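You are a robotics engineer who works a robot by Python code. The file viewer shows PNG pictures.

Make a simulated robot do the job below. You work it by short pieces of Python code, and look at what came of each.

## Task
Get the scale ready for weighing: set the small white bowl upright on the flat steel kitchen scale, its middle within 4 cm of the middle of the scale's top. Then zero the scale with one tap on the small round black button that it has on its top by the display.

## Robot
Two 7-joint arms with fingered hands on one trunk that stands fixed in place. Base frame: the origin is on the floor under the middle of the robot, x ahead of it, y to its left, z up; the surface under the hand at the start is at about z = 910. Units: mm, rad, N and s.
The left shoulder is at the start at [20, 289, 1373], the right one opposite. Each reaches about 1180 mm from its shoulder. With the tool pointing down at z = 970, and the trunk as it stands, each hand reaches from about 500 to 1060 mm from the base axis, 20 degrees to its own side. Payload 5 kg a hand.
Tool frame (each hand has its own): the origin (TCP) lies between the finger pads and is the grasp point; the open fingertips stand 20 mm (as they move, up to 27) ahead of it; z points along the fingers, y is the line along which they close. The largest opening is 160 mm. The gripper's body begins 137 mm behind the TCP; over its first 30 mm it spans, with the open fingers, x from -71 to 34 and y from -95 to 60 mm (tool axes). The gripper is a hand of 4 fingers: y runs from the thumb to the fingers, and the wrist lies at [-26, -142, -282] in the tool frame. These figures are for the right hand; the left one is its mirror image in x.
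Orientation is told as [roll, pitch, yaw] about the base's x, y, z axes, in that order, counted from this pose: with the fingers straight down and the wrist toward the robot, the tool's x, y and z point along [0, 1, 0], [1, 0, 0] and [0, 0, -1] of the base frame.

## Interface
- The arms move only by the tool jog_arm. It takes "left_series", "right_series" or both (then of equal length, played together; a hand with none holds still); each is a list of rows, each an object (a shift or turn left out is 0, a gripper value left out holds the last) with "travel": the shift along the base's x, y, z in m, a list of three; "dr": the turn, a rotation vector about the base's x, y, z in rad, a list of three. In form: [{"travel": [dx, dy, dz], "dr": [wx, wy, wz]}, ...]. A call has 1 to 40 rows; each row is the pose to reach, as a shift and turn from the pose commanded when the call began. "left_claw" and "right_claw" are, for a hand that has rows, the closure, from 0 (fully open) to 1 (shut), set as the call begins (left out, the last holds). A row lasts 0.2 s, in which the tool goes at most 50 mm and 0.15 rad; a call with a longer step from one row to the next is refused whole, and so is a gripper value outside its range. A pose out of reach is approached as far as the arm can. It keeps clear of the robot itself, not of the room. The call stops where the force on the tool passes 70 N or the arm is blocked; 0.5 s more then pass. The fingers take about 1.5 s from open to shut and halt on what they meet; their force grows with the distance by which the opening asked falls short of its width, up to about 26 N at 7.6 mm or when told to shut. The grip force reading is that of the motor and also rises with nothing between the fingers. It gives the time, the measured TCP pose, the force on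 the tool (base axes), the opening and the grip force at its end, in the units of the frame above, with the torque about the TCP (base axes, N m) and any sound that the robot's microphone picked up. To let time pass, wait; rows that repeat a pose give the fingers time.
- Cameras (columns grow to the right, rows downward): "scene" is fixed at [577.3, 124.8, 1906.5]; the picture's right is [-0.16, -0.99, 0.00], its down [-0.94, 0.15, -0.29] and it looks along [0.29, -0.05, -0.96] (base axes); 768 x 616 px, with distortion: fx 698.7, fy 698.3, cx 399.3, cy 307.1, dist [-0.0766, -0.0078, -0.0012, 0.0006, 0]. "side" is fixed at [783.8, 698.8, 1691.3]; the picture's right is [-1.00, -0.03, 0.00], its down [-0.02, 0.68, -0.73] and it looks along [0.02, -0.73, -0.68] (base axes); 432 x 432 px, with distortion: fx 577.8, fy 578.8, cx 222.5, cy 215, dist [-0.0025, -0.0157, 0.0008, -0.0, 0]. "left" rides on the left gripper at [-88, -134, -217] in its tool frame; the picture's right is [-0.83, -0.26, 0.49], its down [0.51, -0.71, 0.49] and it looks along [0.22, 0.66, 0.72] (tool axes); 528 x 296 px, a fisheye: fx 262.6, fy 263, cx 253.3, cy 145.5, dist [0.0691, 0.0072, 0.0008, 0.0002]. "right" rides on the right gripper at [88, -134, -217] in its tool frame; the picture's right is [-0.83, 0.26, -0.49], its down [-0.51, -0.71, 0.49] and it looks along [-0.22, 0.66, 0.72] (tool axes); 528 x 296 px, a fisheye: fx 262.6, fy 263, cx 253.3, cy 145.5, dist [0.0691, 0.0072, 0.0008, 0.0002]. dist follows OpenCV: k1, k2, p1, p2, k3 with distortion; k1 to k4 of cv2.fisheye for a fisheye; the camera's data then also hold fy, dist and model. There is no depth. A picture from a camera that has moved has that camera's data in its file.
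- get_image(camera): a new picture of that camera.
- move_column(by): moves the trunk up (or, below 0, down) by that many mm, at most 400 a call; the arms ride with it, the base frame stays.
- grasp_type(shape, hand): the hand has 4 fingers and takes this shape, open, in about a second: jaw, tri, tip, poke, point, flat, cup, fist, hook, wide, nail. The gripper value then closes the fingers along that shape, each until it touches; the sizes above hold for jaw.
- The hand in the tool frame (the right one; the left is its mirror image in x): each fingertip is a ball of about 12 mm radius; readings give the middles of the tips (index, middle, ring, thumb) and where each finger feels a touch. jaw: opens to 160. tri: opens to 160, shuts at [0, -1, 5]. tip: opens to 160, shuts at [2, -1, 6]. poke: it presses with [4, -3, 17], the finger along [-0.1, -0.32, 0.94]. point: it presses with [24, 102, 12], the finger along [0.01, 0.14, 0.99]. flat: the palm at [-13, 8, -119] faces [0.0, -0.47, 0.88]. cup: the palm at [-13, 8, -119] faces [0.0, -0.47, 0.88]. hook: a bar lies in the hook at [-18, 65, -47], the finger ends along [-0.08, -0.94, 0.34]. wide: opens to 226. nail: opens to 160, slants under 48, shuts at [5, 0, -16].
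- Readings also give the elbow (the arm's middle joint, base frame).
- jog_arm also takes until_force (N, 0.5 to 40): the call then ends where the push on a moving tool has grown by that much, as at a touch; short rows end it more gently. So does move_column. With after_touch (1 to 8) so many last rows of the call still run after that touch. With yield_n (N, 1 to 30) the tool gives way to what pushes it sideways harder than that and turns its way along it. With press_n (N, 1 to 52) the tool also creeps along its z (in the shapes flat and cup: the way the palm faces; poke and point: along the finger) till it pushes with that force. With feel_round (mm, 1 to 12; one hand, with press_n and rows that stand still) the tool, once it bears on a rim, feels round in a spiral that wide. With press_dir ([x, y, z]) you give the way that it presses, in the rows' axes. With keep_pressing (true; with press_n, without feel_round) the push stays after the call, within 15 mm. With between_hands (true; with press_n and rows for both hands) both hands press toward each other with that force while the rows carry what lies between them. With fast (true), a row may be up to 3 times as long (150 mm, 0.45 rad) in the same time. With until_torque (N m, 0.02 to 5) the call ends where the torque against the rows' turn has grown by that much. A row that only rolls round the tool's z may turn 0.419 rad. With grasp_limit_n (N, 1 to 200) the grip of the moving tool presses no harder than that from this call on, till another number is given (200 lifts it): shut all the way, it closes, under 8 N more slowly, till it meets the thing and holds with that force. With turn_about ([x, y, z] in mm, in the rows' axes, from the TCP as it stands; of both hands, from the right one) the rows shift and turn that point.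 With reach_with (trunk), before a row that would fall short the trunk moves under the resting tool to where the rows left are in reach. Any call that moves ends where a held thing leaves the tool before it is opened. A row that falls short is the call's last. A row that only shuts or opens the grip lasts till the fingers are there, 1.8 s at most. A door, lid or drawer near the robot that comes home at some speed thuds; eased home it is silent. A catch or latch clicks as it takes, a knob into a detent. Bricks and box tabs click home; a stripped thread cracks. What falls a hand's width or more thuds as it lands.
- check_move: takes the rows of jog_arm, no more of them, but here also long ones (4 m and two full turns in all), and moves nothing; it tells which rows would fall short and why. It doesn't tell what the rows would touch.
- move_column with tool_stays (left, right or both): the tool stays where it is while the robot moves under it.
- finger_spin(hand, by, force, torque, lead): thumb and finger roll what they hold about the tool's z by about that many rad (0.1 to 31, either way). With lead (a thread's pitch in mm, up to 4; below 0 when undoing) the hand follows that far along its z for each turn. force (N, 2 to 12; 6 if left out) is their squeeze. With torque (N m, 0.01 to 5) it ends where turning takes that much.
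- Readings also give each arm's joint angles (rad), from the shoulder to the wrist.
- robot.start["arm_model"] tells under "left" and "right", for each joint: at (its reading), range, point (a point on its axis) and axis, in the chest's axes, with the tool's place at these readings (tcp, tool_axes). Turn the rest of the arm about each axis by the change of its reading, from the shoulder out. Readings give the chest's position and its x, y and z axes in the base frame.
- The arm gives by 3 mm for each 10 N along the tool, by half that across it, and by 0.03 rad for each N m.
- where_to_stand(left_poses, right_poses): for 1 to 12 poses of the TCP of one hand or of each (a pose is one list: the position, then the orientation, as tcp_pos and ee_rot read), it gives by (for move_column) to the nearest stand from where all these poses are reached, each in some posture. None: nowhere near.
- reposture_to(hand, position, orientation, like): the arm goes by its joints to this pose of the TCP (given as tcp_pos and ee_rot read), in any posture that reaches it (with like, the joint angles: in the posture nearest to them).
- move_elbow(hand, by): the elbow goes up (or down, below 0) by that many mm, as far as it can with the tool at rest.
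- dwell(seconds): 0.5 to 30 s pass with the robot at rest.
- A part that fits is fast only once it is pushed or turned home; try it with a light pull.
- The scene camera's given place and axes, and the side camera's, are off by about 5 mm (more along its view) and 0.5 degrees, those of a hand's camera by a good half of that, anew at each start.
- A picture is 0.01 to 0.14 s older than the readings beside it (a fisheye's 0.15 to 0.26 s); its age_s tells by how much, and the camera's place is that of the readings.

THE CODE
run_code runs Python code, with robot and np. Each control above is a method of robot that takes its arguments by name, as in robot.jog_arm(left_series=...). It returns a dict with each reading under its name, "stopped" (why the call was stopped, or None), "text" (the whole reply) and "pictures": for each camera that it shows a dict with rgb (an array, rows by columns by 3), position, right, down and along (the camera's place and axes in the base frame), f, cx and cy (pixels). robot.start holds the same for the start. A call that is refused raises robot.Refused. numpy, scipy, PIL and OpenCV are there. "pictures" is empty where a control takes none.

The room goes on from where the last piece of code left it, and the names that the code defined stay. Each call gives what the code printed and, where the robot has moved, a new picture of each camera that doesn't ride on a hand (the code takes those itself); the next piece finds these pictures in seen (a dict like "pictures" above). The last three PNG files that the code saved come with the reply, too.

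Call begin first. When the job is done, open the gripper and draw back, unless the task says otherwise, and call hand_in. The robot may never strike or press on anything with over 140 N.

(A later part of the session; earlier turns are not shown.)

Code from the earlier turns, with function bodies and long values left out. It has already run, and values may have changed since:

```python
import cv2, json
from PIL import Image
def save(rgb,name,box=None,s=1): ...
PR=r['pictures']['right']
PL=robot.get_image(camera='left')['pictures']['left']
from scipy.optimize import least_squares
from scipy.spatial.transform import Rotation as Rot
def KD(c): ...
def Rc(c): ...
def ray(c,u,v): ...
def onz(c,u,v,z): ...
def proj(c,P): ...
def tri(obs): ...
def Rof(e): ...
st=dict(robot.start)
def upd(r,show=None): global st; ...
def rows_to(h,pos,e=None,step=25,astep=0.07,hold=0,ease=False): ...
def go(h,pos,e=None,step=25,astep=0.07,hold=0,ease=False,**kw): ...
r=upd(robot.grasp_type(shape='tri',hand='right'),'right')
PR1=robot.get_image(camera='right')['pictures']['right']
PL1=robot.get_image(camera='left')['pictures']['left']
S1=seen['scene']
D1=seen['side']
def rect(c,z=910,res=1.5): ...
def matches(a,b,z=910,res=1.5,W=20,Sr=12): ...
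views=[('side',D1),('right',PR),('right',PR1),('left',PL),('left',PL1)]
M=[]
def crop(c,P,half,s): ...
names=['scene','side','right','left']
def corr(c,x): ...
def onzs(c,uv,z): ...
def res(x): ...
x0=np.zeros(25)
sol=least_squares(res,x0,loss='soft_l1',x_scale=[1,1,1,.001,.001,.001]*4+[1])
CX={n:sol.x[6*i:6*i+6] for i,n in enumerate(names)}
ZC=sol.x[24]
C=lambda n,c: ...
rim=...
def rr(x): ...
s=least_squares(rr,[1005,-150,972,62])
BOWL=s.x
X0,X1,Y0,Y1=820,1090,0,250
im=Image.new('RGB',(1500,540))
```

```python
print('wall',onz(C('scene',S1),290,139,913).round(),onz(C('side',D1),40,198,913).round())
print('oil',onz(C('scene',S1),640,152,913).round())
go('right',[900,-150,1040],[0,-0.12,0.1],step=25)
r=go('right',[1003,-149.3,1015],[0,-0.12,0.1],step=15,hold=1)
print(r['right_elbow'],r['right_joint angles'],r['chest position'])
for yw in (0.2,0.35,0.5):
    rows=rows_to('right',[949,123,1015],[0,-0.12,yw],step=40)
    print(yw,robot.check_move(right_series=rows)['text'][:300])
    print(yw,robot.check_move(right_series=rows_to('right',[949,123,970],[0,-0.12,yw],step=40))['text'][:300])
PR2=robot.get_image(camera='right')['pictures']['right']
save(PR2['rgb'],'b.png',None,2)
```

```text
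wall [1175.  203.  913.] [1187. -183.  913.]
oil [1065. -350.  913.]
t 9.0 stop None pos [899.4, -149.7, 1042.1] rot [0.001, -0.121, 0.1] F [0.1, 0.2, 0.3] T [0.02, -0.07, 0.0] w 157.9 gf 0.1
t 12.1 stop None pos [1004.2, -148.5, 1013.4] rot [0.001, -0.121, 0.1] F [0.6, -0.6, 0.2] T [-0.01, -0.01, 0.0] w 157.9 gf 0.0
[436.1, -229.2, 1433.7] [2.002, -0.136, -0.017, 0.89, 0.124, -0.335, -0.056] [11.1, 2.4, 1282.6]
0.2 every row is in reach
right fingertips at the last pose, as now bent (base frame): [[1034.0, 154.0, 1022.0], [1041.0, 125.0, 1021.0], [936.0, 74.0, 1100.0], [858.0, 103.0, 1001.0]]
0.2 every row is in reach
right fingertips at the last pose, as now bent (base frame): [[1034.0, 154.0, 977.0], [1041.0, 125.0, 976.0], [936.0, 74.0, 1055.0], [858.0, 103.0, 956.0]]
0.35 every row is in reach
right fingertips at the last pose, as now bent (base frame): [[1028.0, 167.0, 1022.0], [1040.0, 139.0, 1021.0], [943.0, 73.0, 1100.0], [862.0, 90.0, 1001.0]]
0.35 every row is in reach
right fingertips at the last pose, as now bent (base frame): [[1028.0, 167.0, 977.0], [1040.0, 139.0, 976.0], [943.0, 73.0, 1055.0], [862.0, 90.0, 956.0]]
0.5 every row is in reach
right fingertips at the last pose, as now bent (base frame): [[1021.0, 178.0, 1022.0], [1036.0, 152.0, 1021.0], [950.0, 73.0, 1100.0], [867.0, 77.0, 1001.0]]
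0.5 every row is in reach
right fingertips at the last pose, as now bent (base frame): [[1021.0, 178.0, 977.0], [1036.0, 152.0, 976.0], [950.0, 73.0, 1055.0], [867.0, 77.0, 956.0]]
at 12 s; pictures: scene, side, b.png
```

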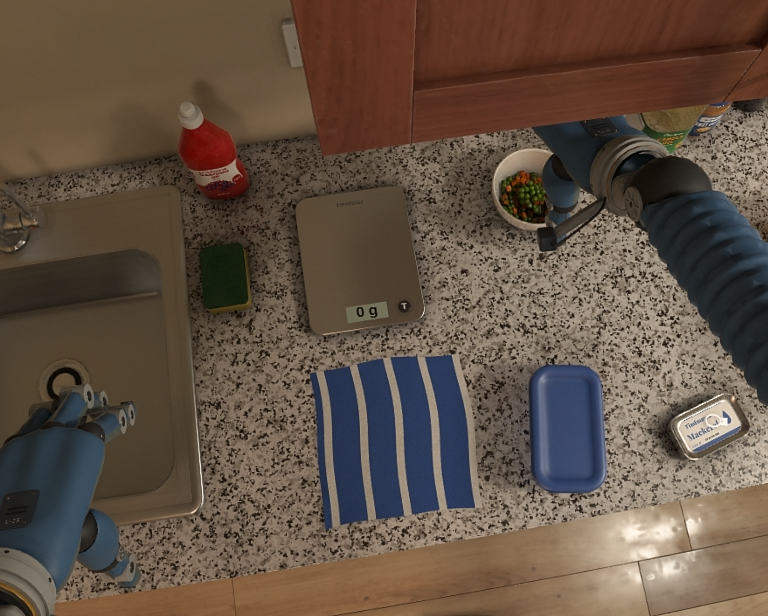

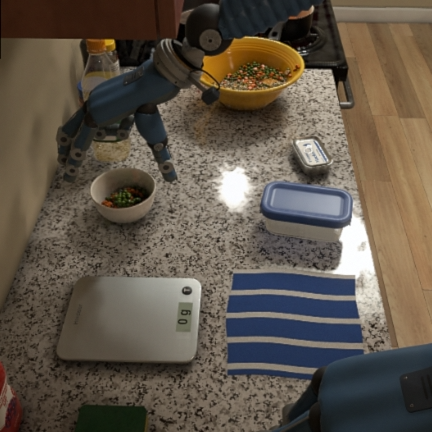

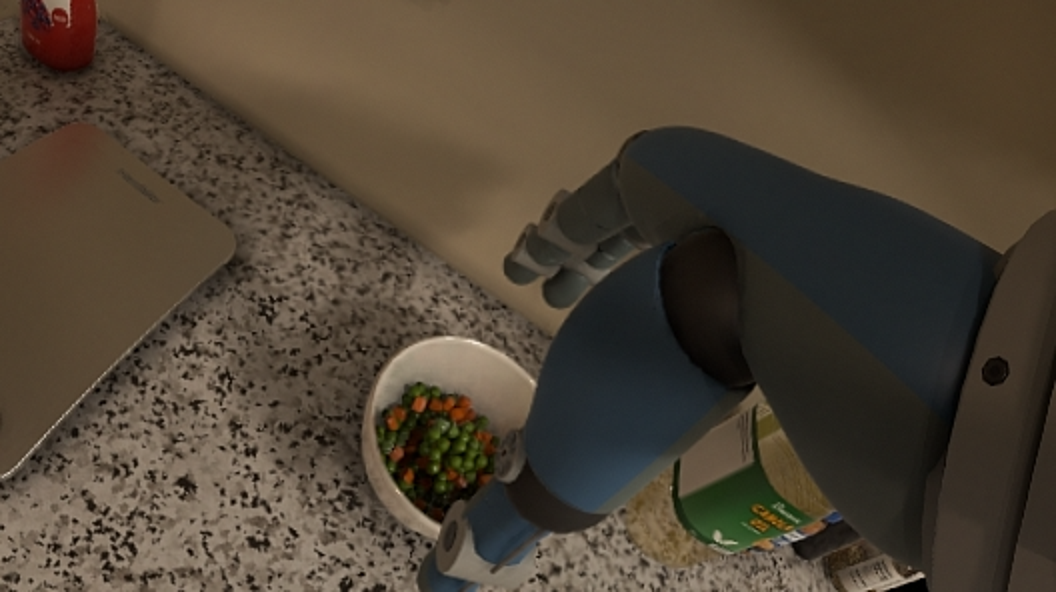

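```python
def tips(h='right'):
    return np.array(st[h+'_tcp_pos'])+np.array(st[h+'_fingertips'])@Rof(st[h+'_ee_rot']).T
def overlay(c,pts,rimc=None,center=None,half=80,s=4):
    u,v=proj(c,center)[0];u=int(u)-half;v=int(v)-half
    a=np.array(Image.fromarray(c['rgb']).crop((u,v,u+2*half,v+2*half)).resize((2*half*s,2*half*s),Image.BICUBIC))
    def dot(P,col,r):
        for q in proj(c,P): cv2.circle(a,(int((q[0]-u+.5)*s),int((q[1]-v+.5)*s)),r,col,-1)
    if pts is not None: dot(pts,(255,0,0),3)
    if rimc is not None:
        t=np.linspace(0,2*np.pi,36);dot(np.c_[rimc[0]+rimc[3]*np.cos(t),rimc[1]+rimc[3]*np.sin(t),np.full(36,rimc[2])],(0,255,255),1)
    return Image.fromarray(a)
def look(center,pts=None,rimc=None,cams=('side','right'),half=80,s=4,name='a.png'):
    im=Image.new('RGB',(2*half*s*len(cams),2*half*s));out={}
    for k,n in enumerate(cams):
        c=C(n,robot.get_image(camera=n)['pictures'][n]);out[n]=c
        im.paste(overlay(c,pts,rimc,center,half,s),(2*half*s*k,0))
    im.save(name);return out
r=go('right',[1003,-149.3,961],[0,-0.12,0.1],step=8,hold=1,until_force=4)
print(tips().round(1))
V=look([1004,-149,975],tips(),BOWL)
```

```text
t 14.9 stop None pos [1002.0, -149.8, 962.5] rot [0.001, -0.121, 0.1] F [0.3, 0.7, 0.2] T [0.0, -0.01, 0.01] w 157.9 gf 0.0
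[[1091.1 -125.4  969.4]
 [1095.  -155.3  967.4]
 [ 985.3 -195.7 1046.9]
 [ 911.  -159.1  947.9]]
at 15 s; pictures: scene, side, a.png
```

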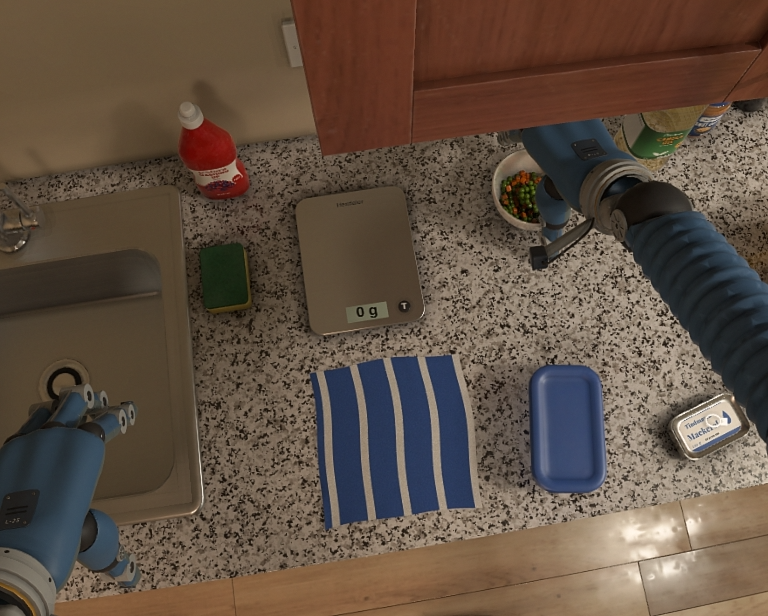

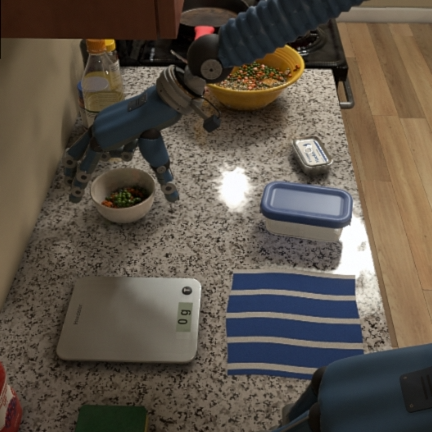

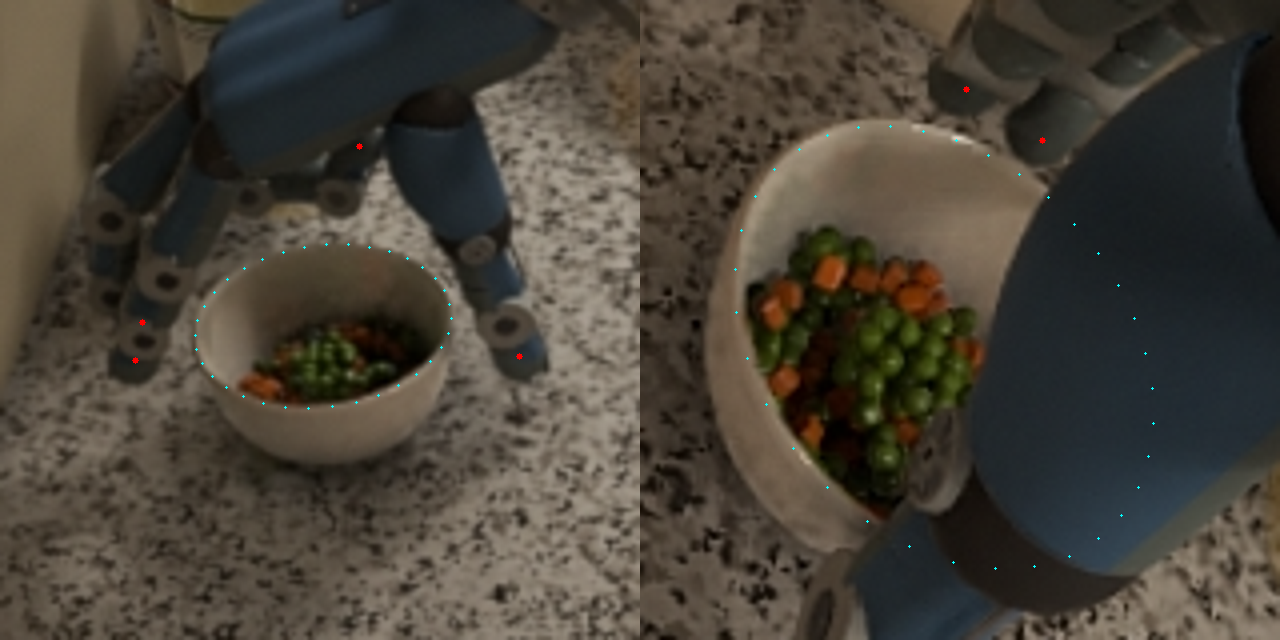

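```python
still=lambda n:[{'travel':[0,0,0]}]*n
r=upd(robot.jog_arm(right_series=still(3),right_claw=0.13,grasp_limit_n=10),'right')
print(st['right_fingertips']);print(tips().round(1));print(r['text'])
V=look([1004,-149,975],tips(),BOWL)
```

```text
t 16.2 stop None pos [1002.0, -150.3, 962.4] rot [0.001, -0.121, 0.1] F [-0.1, 0.4, -0.8] T [0.03, 0.0, -0.02] w 140.5 gf 0.0
[[16.3, 82.3, 5.1], [-15.2, 81.9, 6.1], [-44.9, -10.6, -87.2], [-0.8, -82.3, 5.1]]
[[1082.3 -125.9  967.3]
 [1085.1 -157.2  966.2]
 [ 985.6 -197.2 1047.6]
 [ 921.4 -159.2  947.4]]
t: 16.2
left_tcp_pos: [649.3, 431.6, 1092.7]
left_ee_rot: [-0.001, 0.001, 0.0]
left_contact_force: [0.3, -0.7, -0.1]
left_mean force: [0.18, -0.16, 0.11]
left_wrist_torque: [-0.01, 0.01, -0.03]
left_grip_width: 159.8
left_grip_force: 0.0
left_shape: jaw
left_fingertips: [[-10.8, 91.0, 4.9], [19.7, 92.6, 6.4], [48.4, 91.9, -0.3], [-0.2, -92.5, 3.4]]
left_joint angles: [2.791, 0.321, -0.183, 2.032, -0.175, -0.075, -0.194]
left_elbow: [195.2, 436.4, 1668.3]
right_tcp_pos: [1002.0, -150.3, 962.4]
right_ee_rot: [0.001, -0.121, 0.1]
right_contact_force: [-0.1, 0.4, -0.8]
right_mean force: [0.4, 0.02, 0.05]
right_wrist_torque: [0.03, 0.0, -0.02]
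right_grip_width: 140.5
right_grip_force: 0.0
right_shape: tri
right_fingertips: [[16.3, 82.3, 5.1], [-15.2, 81.9, 6.1], [-44.9, -10.6, -87.2], [-0.8, -82.3, 5.1]]
right_joint angles: [1.936, -0.133, -0.016, 0.887, 0.12, -0.274, -0.058]
right_elbow: [445.5, -228.6, 1410.4]
right joints allow a turn about the tool's z of: [0.873, -0.524]
trunk travel left (down, up): [-285.0, 405.0]
chest position: [11.1, 2.4, 1282.6]
chest axes: [[1.0, 0.0, -0.0087], [0.0, 1.0, -0.0019], [0.0087, 0.0019, 1.0]]
at 16 s; pictures: scene, side, a.png
```

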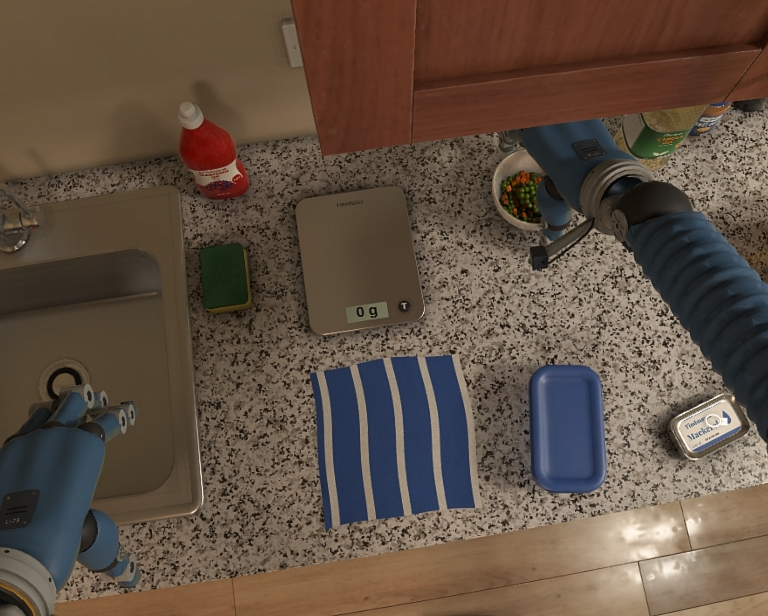

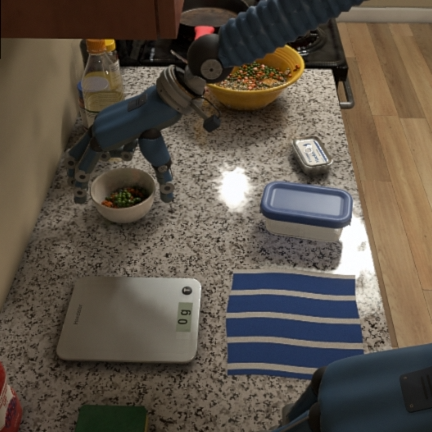

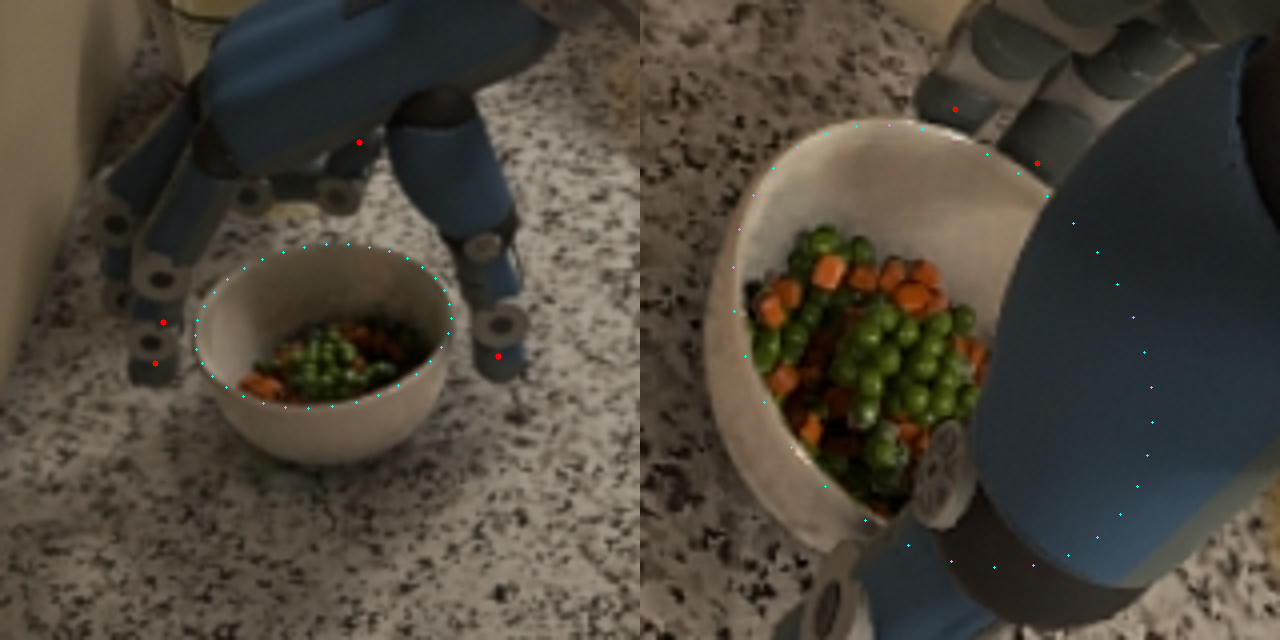

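```python
r=upd(robot.jog_arm(right_series=[{'travel':[0.001,0.0005,-0.003]}]*2),'right')
r=upd(robot.jog_arm(right_series=still(6),right_claw=1.0,grasp_limit_n=7),'right')
print(tips().round(1));print([l for l in r['text'].split('\n') if not l.startswith('left')])
V=look([1004,-149,975],tips(),BOWL)
```

```text
t 16.8 stop None pos [1003.3, -151.3, 958.7] rot [-0.001, -0.12, 0.101] F [0.4, -0.5, -0.1] T [-0.01, 0.01, 0.02] w 140.4 gf 0.1
t 19.6 stop None pos [1003.3, -151.3, 958.5] rot [-0.002, -0.121, 0.1] F [0.2, 1.2, -0.1] T [0.0, 0.03, 0.0] w 112.8 gf 7.5
[[1070.5 -129.2  961.4]
 [1075.  -160.   961.1]
 [ 988.1 -198.7 1060. ]
 [ 935.8 -158.8  944.7]]
['t: 19.6', 'right_tcp_pos: [1003.3, -151.3, 958.5]', 'right_ee_rot: [-0.002, -0.121, 0.1]', 'right_contact_force: [0.2, 1.2, -0.1]', 'right_mean force: [0.01, 0.14, 0.07]', 'right_wrist_torque: [0.0, 0.03, 0.0]', 'right_grip_width: 112.8', 'right_grip_force: 7.5', 'right_shape: tri', 'right_fingertips: [[15.3, 68.9, 5.4], [-15.8, 70.3, 6.0], [-45.8, -7.5, -103.1], [-0.7, -69.1, 5.5]]', 'right_touch: [[13.7, 62.1, -4.8], [-14.6, 59.6, 3.0], -, [0.2, -59.2, -0.7]]', 'right_joint angles: [1.929, -0.134, -0.017, 0.88, 0.119, -0.272, -0.058]', 'right_elbow: [448.1, -230.7, 1405.7]', "right joints allow a turn about the tool's z of: [0.873, -0.524]", 'trunk travel left (down, up): [-285.0, 405.0]', 'chest position: [11.2, 2.4, 1282.6]', 'chest axes: [[1.0, 0.0, -0.0088], [0.0, 1.0, -0.0019], [0.0088, 0.0019, 1.0]]']
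at 20 s; pictures: scene, side, a.png
```

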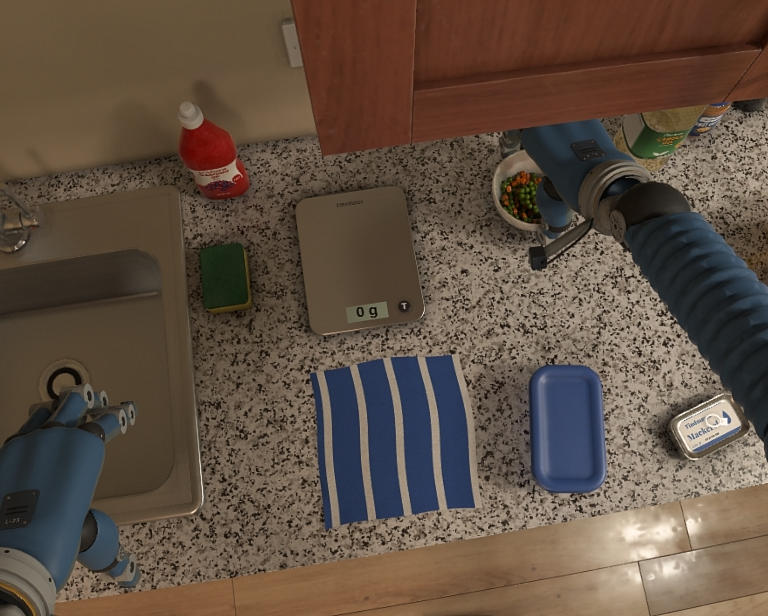

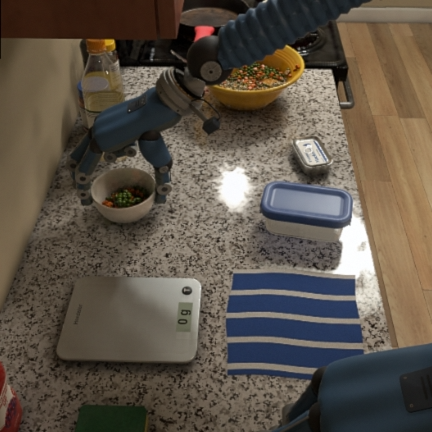

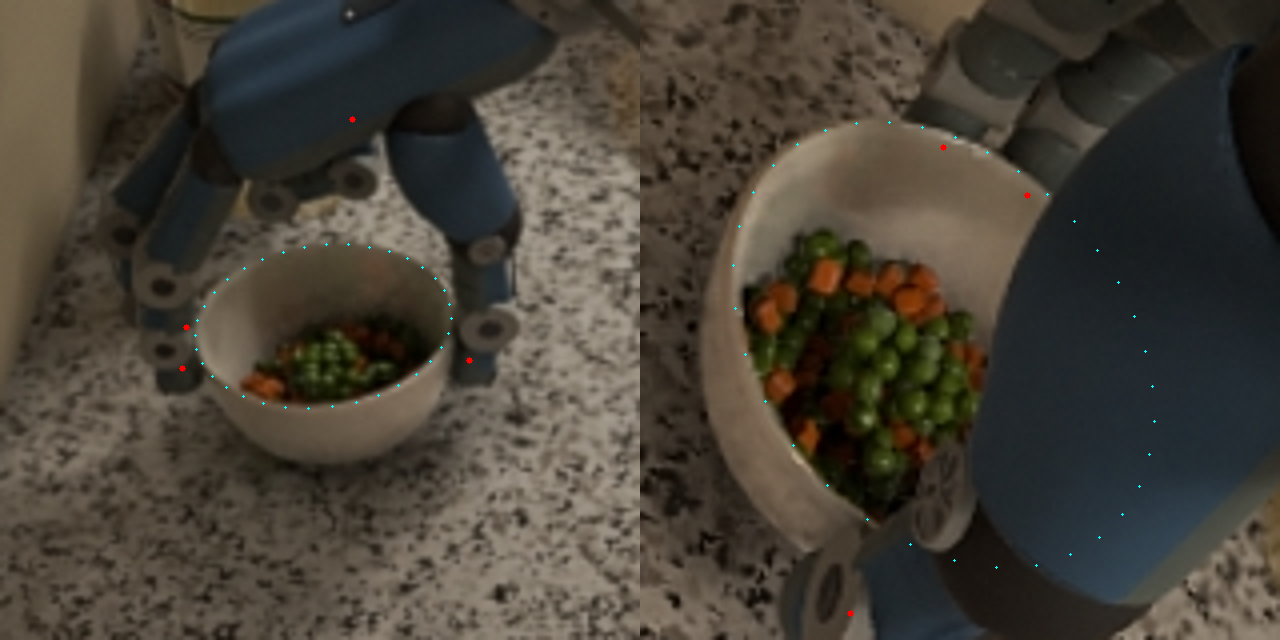

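```python
r=upd(robot.jog_arm(right_series=still(3),right_claw=1.0,grasp_limit_n=11),'right');print(r.get('right_touch'),r.get('right_mean force'))
G0=np.array(st['right_tcp_pos']);
r=upd(robot.jog_arm(right_series=[{'travel':[0,0,z/1000]} for z in (2,4,7,10,13,15,15,15,15)]),'right');print(r.get('right_touch'),r.get('right_mean force'))
b=BOWL.copy();b[:3]+=np.array(st['right_tcp_pos'])-G0
V=look(b[:3],tips(),b)
```

```text
t 20.3 stop None pos [1003.0, -151.4, 958.6] rot [-0.002, -0.118, 0.098] F [0.2, 0.4, 0.0] T [0.0, 0.1, -0.03] w 112.6 gf 10.7
[[13.8, 61.9, -4.0], [-15.6, 60.1, 3.2], None, [0.2, -58.5, -1.5]] [0.14, 0.18, -0.17]
t 22.4 stop None pos [1003.2, -151.2, 974.2] rot [0.0, -0.12, 0.101] F [-0.1, -0.5, -3.3] T [-0.01, -0.01, -0.03] w 113.1 gf 10.6
[[13.9, 61.3, -6.0], [-15.4, 60.0, 3.2], None, [0.3, -59.3, -1.2]] [0.31, 0.26, -3.5]
at 22 s; pictures: scene, side, a.png
```

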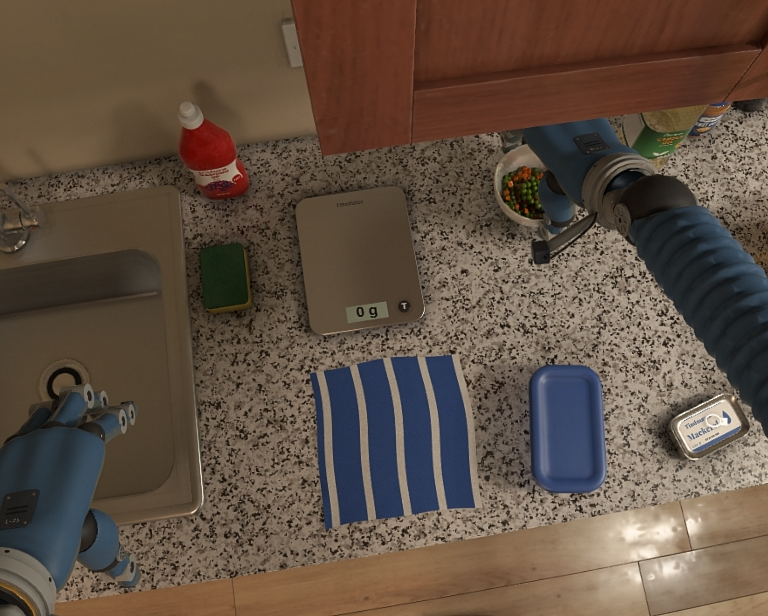

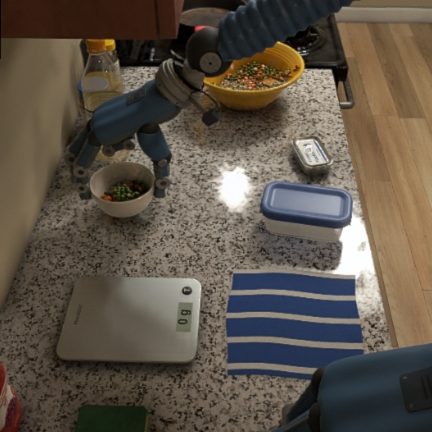

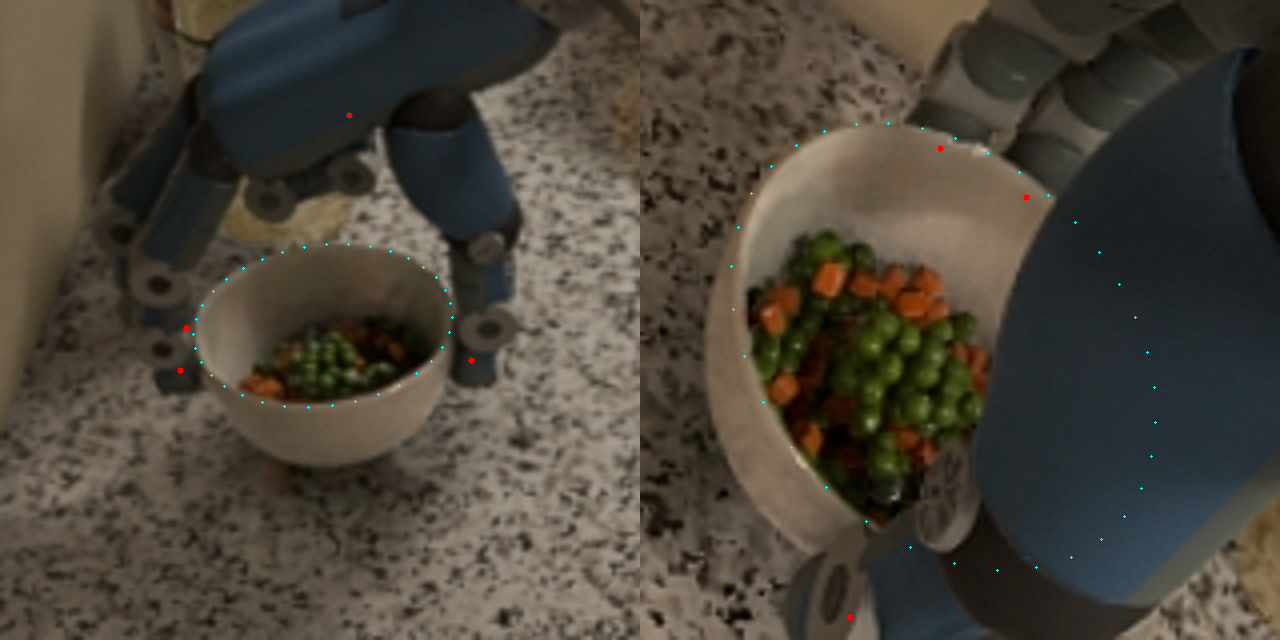

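```python
go('right',[1003,-151,1003],[0,-0.12,0.1],step=8,ease=True)
r=go('right',[950.5,121,1003],[0,-0.12,0.35],step=14,ease=True,hold=3);print(r.get('right_touch'),r.get('right_mean force'),r['right_joint angles'])
off=Rof([0,-0.12,0.1]).T@(BOWL[:3]-G0)
b=BOWL.copy();b[:3]=np.array(st['right_tcp_pos'])+Rof(st['right_ee_rot'])@off;print(b)
V=look(b[:3],tips(),b)
```

```text
t 24.2 stop None pos [1003.0, -150.1, 1003.3] rot [-0.001, -0.12, 0.101] F [0.0, 0.1, -2.4] T [0.05, 0.0, 0.03] w 112.6 gf 11.3
t 31.2 stop None pos [951.4, 119.4, 1001.6] rot [0.0, -0.119, 0.342] F [0.2, 0.1, -2.9] T [-0.01, -0.02, 0.01] w 113.5 gf 10.9
[[13.7, 61.9, -4.9], [-15.1, 60.4, 3.1], None, [-1.6, -59.3, -1.8]] [-0.13, -0.17, -3.81] [1.936, -0.415, 0.03, 0.726, 0.11, -0.41, 0.023]
[ 951.49738476  121.56799727 1017.81888011   61.56358601]
at 31 s; pictures: scene, side, a.png
```

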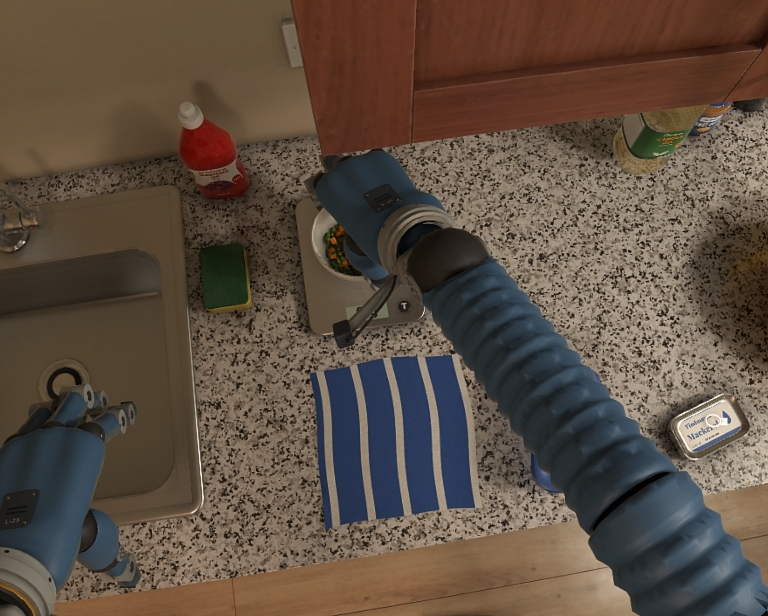

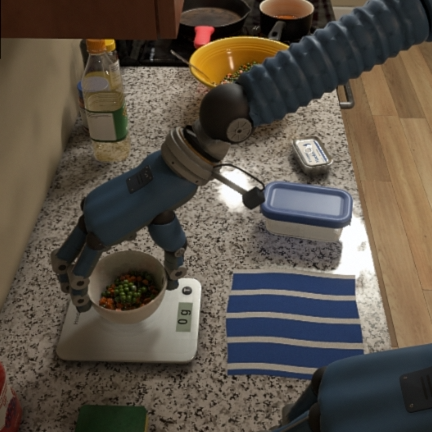

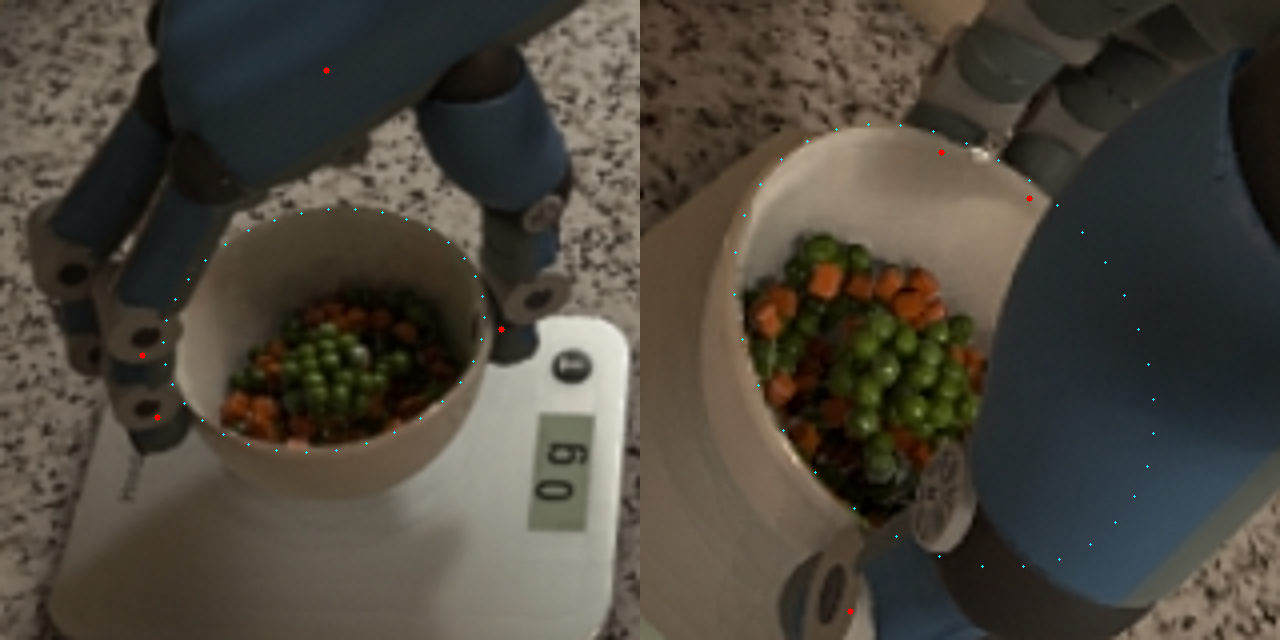

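```python
r=upd(robot.jog_arm(right_series=[{'travel':[0,0,-z/1000]} for z in (3,7,11,15,17,17,17)]),'right');print(r.get('right_mean force'))
r=upd(robot.jog_arm(right_series=[{'travel':[0,0,-z/1000]} for z in np.arange(1,17)*0.9],until_force=3),'right')
r=upd(robot.dwell(seconds=0.6),'right');print(r.get('right_touch'),r.get('right_mean force'))
b=BOWL.copy();b[:3]=np.array(st['right_tcp_pos'])+Rof(st['right_ee_rot'])@off;print(b)
V=look(b[:3],tips(),b)
```

```text
t 32.8 stop None pos [949.6, 121.4, 983.8] rot [0.0, -0.119, 0.342] F [0.0, -0.4, -3.1] T [0.04, 0.0, 0.01] w 113.5 gf 10.6
[-0.29, 0.28, -3.51]
t 35.7 stop stopped in row 12 (right hand): the force on the tool changed by as much as was asked; the commanded pose now lies on the row's line, as far along as the tool got pos [950.5, 121.1, 977.2] rot [0.0, -0.117, 0.342] F [-0.1, -0.9, -1.9] T [-0.02, 0.01, -0.03] w 113.4 gf 11.0
t 36.3 stop None pos [950.5, 121.2, 977.1] rot [0.0, -0.117, 0.342] F [-0.4, 0.2, -1.6] T [0.01, 0.0, 0.01] w 112.3 gf 10.8
[[13.7, 60.9, -5.8], [-14.4, 60.3, 2.4], None, [-1.2, -58.5, -1.1]] [-0.3, 0.25, -2.27]
[950.62794235 123.37887543 993.31721001  61.56358601]
at 36 s; pictures: scene, side, a.png
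```

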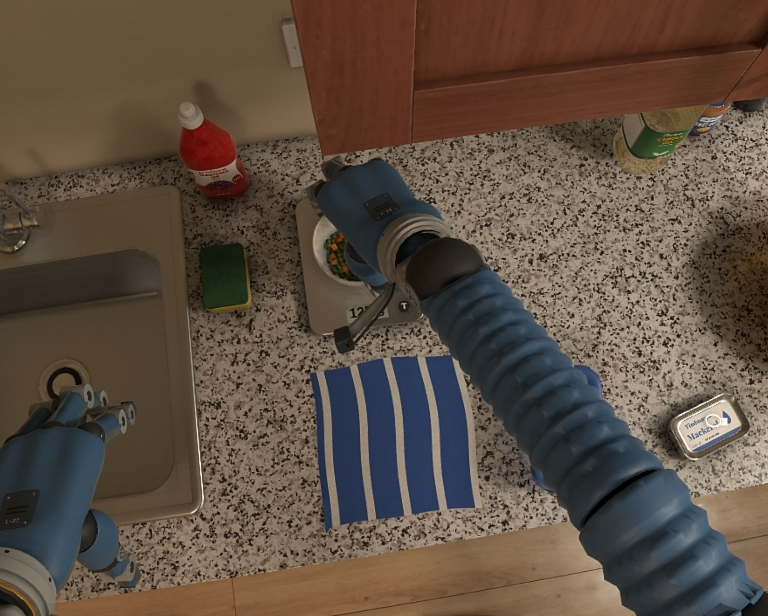

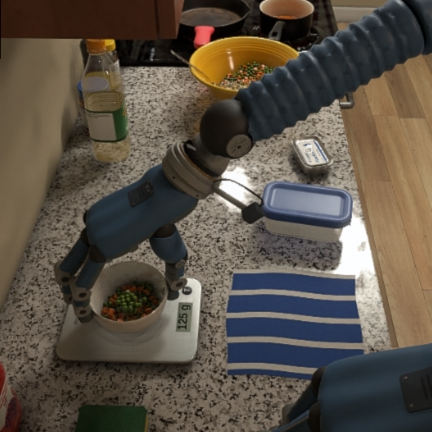

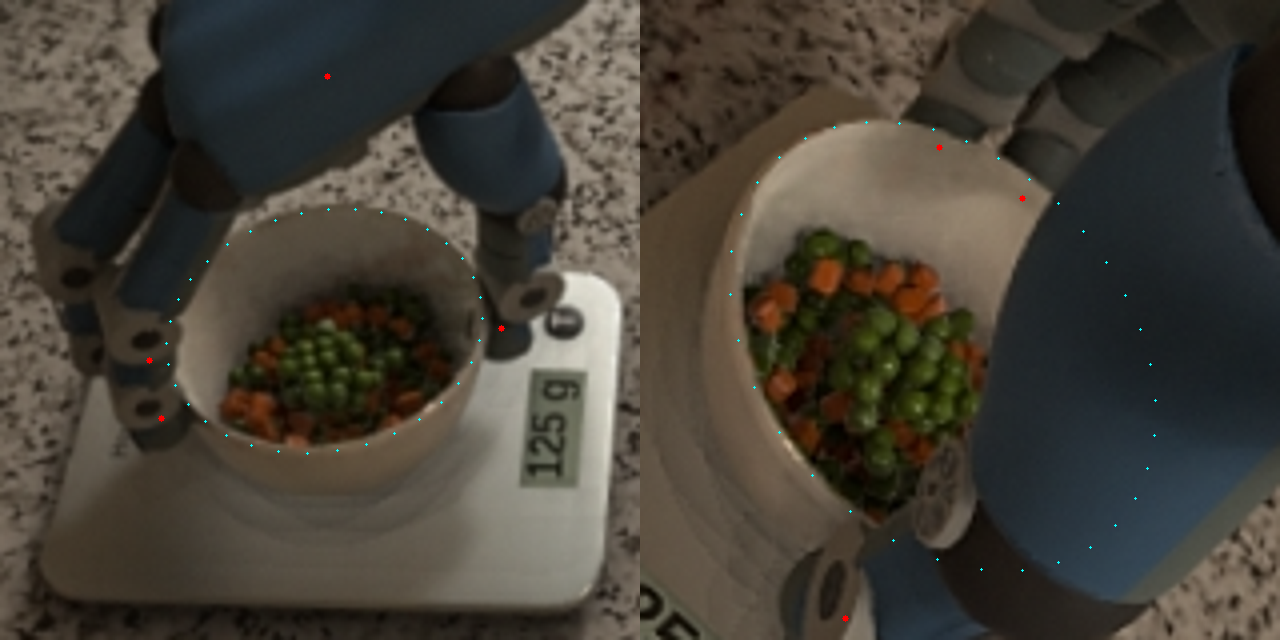

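```python
r=upd(robot.jog_arm(right_series=[{'travel':[0,0,-z/1000]} for z in (0.5,1,1,1,1)]),'right');print(r.get('right_mean force'))
r=upd(robot.jog_arm(right_series=still(4),right_claw=0.2),'right');print(r.get('right_mean force'),r.get('right_touch'))
r=upd(robot.jog_arm(right_series=still(4),right_claw=0.0),'right');print(r.get('right_mean force'),r.get('right_touch'))
print(tips().round())
V=look(b[:3],tips(),b)
```

```text
t 37.4 stop None pos [950.7, 120.7, 977.0] rot [0.0, -0.119, 0.342] F [-0.5, 1.0, 0.3] T [-0.03, 0.03, 0.0] w 112.2 gf 11.3
[-0.38, 0.52, -0.9]
t 39.2 stop None pos [951.2, 121.3, 975.5] rot [0.0, -0.119, 0.342] F [0.2, -1.0, 0.2] T [-0.01, 0.01, 0.01] w 128.1 gf 0.0
[0.04, 0.25, 0.01] None
t 45.0 stop None pos [951.2, 121.4, 975.5] rot [0.0, -0.119, 0.342] F [0.4, 0.1, 0.0] T [0.02, 0.02, 0.02] w 151.9 gf 0.1
[0.01, 0.02, 0.03] None
[[1032.  166.  981.]
 [1042.  138.  980.]
 [ 946.   72. 1060.]
 [ 865.   91.  961.]]
at 45 s; pictures: scene, side, a.png
```

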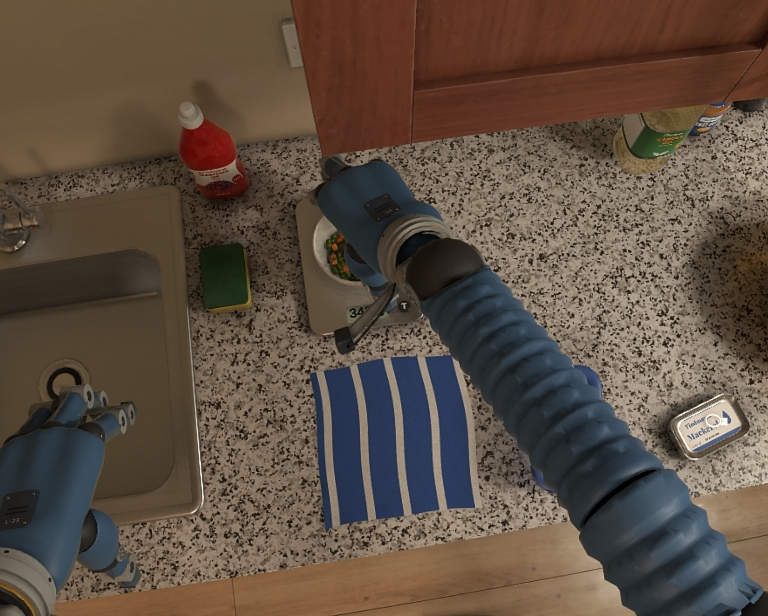

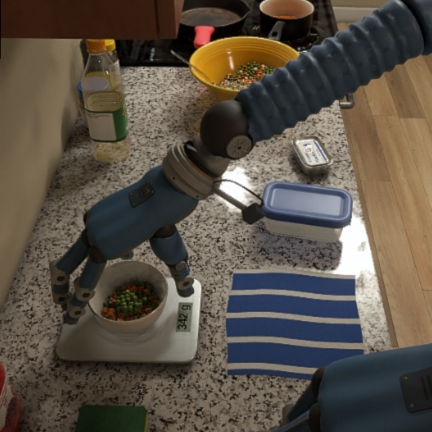

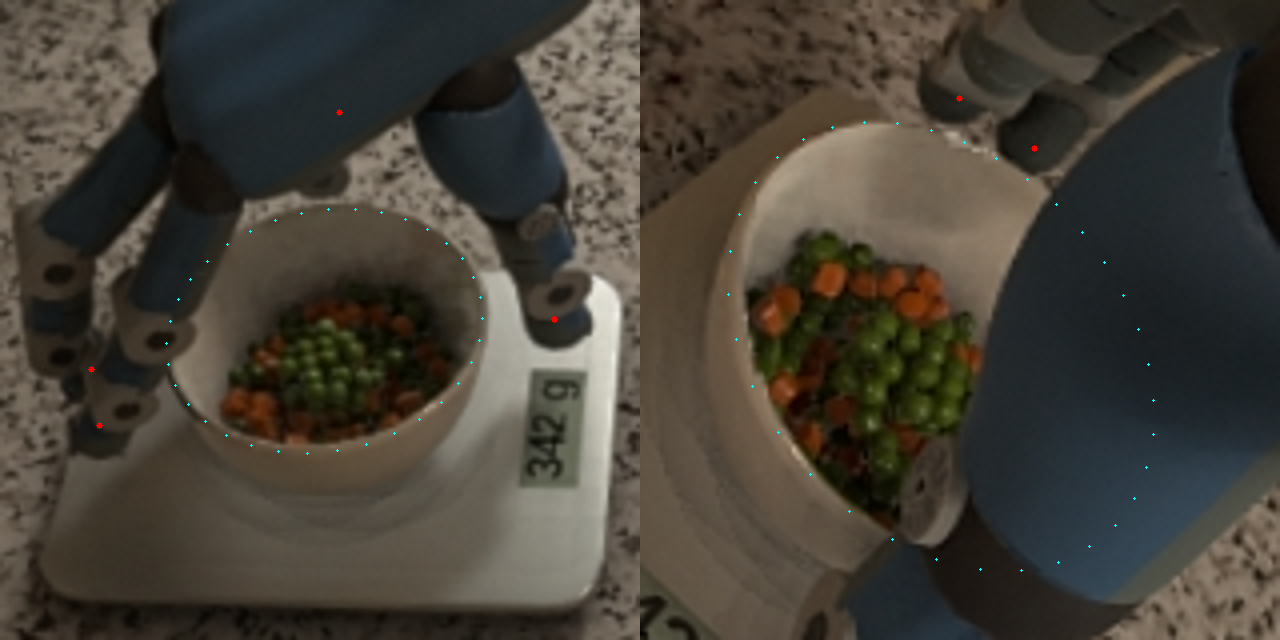

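```python
go('right',[950,120,1035],[0,-0.12,0.34],step=10,until_force=5)
go('right',[770,-10,1075],[0,-0.12,0.2],step=25)
r=upd(robot.grasp_type(shape='poke',hand='right'),'right');print([l for l in r['text'].split('\n') if not l.startswith('left')])
print(tips().round())
V=look([830,0,1020],tips(),b,cams=('side','scene'),half=130,s=3)
PR3=robot.get_image(camera='right')['pictures']['right']
save(PR3['rgb'],'b.png',None,2)
```

```text
t 50.0 stop None pos [947.6, 119.6, 1035.8] rot [0.0, -0.119, 0.342] F [-0.1, -0.4, -0.1] T [0.02, -0.01, 0.01] w 151.9 gf 0.1
t 52.4 stop None pos [769.6, -10.0, 1076.8] rot [0.003, -0.13, 0.201] F [0.0, -0.6, -0.4] T [-0.05, 0.12, -0.01] w 151.9 gf 0.1
t 54.0 stop None pos [768.5, -9.9, 1078.2] rot [-0.001, -0.121, 0.203] F [-1.2, 0.0, 0.7] T [0.03, -0.05, -0.04] w 0.0 gf 0.1
['t: 54.0', 'right_tcp_pos: [768.5, -9.9, 1078.2]', 'right_ee_rot: [-0.001, -0.121, 0.203]', 'right_contact_force: [-1.2, 0.0, 0.7]', 'right_wrist_torque: [0.03, -0.05, -0.04]', 'right_grip_width: 0.0', 'right_grip_force: 0.1', 'right_shape: poke', 'right_fingertips: [[4.5, 2.3, 5.9], [-15.8, -5.0, -70.9], [-45.0, -9.7, -81.0], [24.9, -0.1, -55.9]]', 'right_joint angles: [2.541, -0.312, 0.201, 1.717, 0.056, -0.003, 0.143]', 'right_elbow: [288.0, -143.0, 1611.9]', 'trunk travel left (down, up): [-285.0, 405.0]', 'chest position: [8.8, 3.9, 1285.3]', 'chest axes: [[1.0, 0.0, -0.007], [0.0, 1.0, -0.0027], [0.007, 0.0027, 1.0]]']
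[[ 771.   -5. 1073.]
 [ 758.  -28. 1148.]
 [ 759.  -58. 1157.]
 [ 757.   13. 1134.]]
at 54 s; pictures: scene, side, a.png, b.png
```

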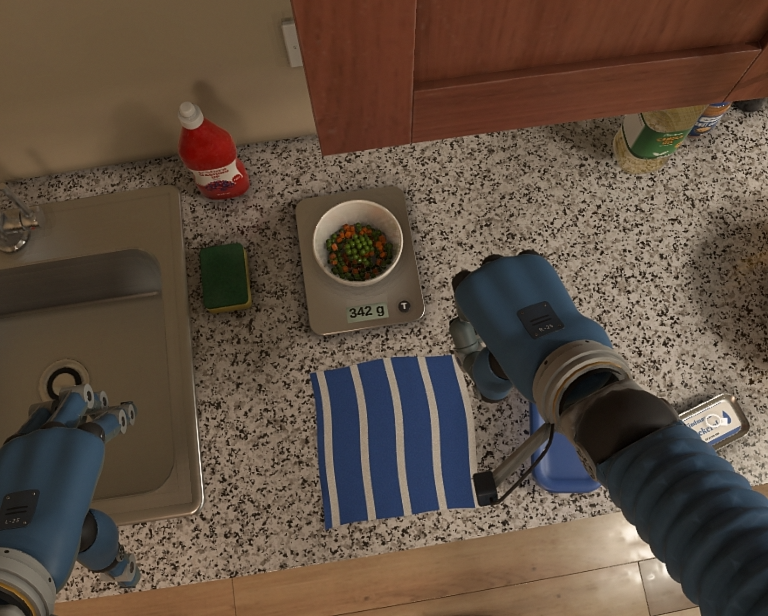

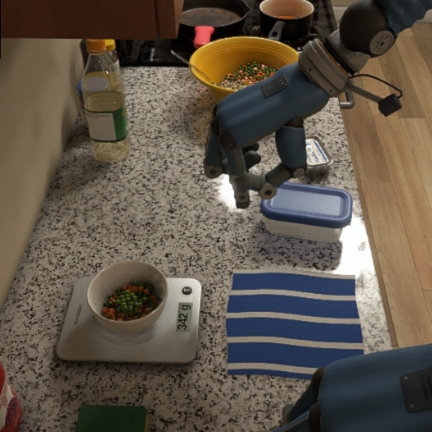

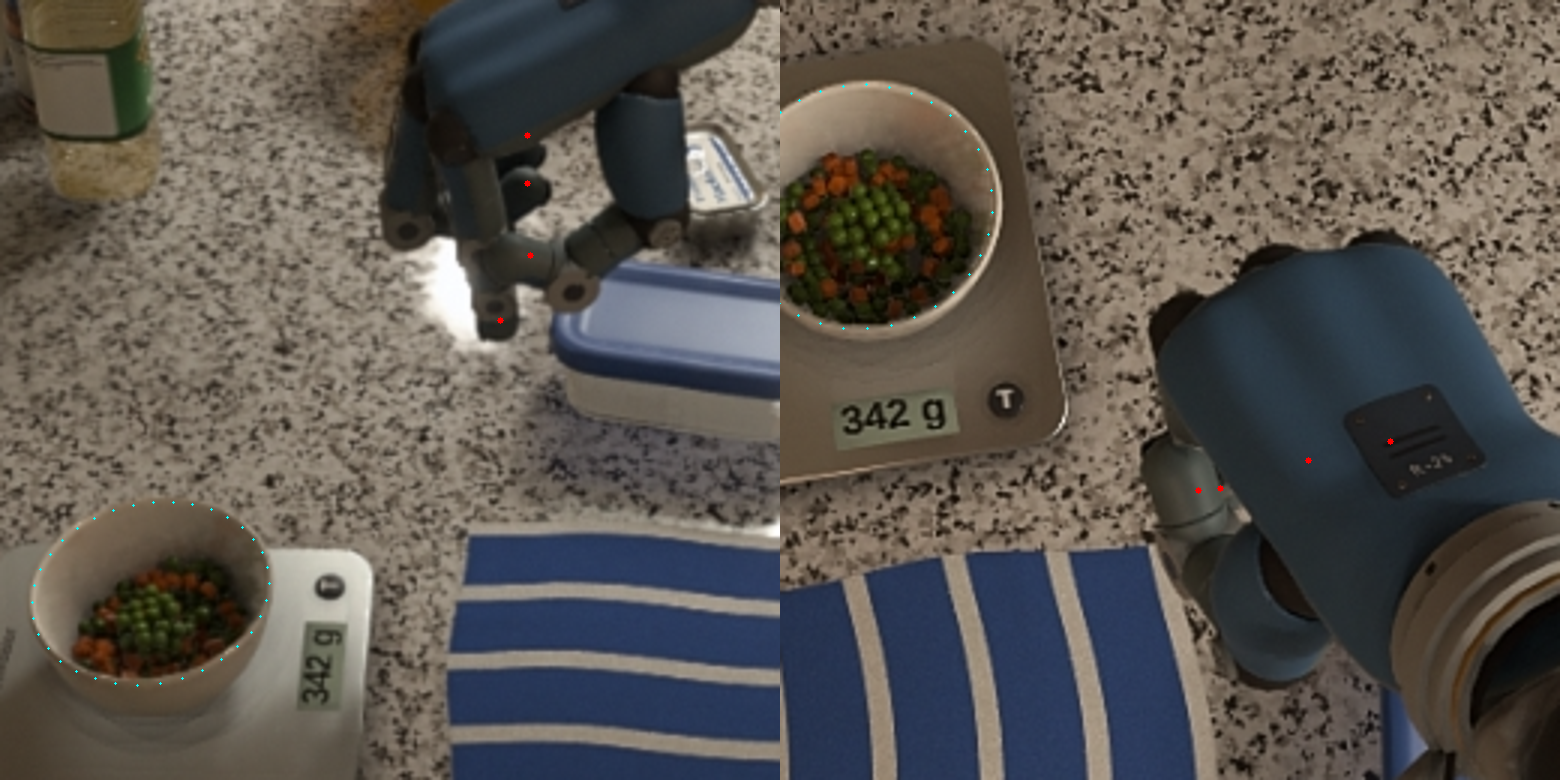

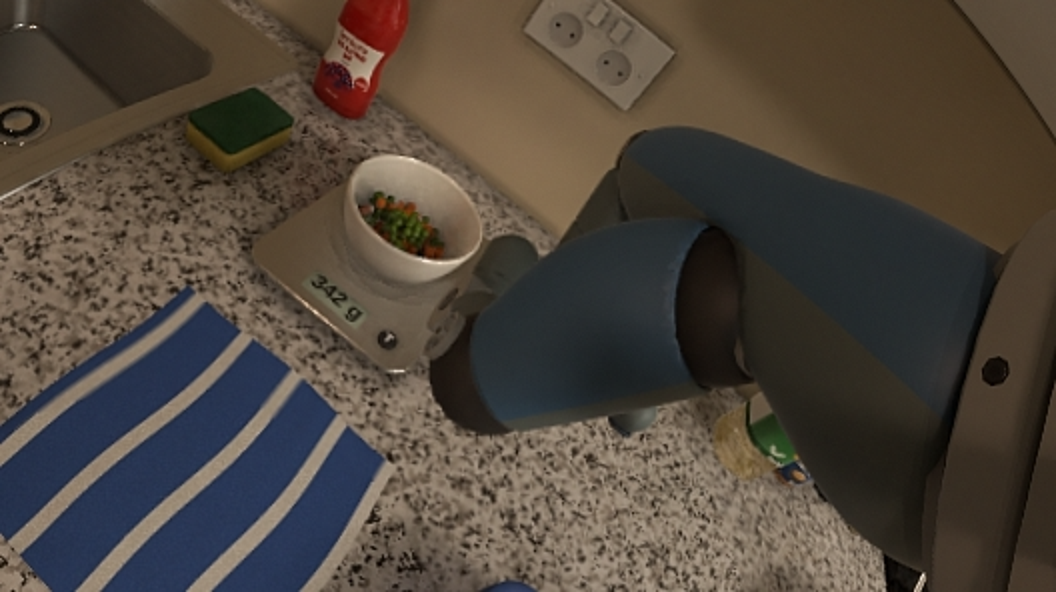

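```python
r=upd(robot.grasp_type(shape='point',hand='right'),'right');print(st['right_fingertips'])
BTN=np.array([863.5,68.2,932.1])
E=[0,0.0,0.2]
def tcp_for(tipc,E): return np.array(tipc)-Rof(E)@np.array(st['right_fingertips'][0])
p=tcp_for(BTN+[0,0,110],E);print(p)
print(robot.check_move(right_series=rows_to('right',tcp_for(BTN+[0,0,5],E),E))['text'])
go('right',p,E,step=20,hold=2)
print(tips().round(1))
V=look(BTN+[0,0,60],np.r_[tips(),[BTN]],b,cams=('side','scene'),half=130,s=3)
PR3=robot.get_image(camera='right')['pictures']['right']
save(PR3['rgb'],'b.png',None,2)
```

```text
t 55.6 stop None pos [768.7, -9.8, 1078.2] rot [-0.001, -0.121, 0.201] F [-0.5, -0.4, 0.2] T [-0.03, -0.01, 0.0] w 0.0 gf 0.0
[[24.1, 103.6, -2.0], [-16.5, -12.3, -81.9], [-45.8, -15.0, -95.2], [30.1, 52.2, -43.0]]
[ 766.75303341   23.9982528  1040.1       ]
every row is in reach
right fingertips at the last pose, as now bent (base frame): [[867.0, 68.0, 933.0], [760.0, 4.0, 1014.0], [763.0, -24.0, 1027.0], [814.0, 63.0, 975.0]]
t 57.3 stop None pos [769.3, 24.1, 1038.9] rot [0.004, 0.0, 0.199] F [-0.4, -0.7, 0.2] T [0.01, -0.01, -0.02] w 0.0 gf 0.0
[[ 863.1   67.  1039.3]
 [ 762.2    4.8 1128.8]
 [ 762.6  -22.5 1136.8]
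 [ 810.5   61.8 1080.3]]
at 57 s; pictures: scene, side, a.png, b.png
```

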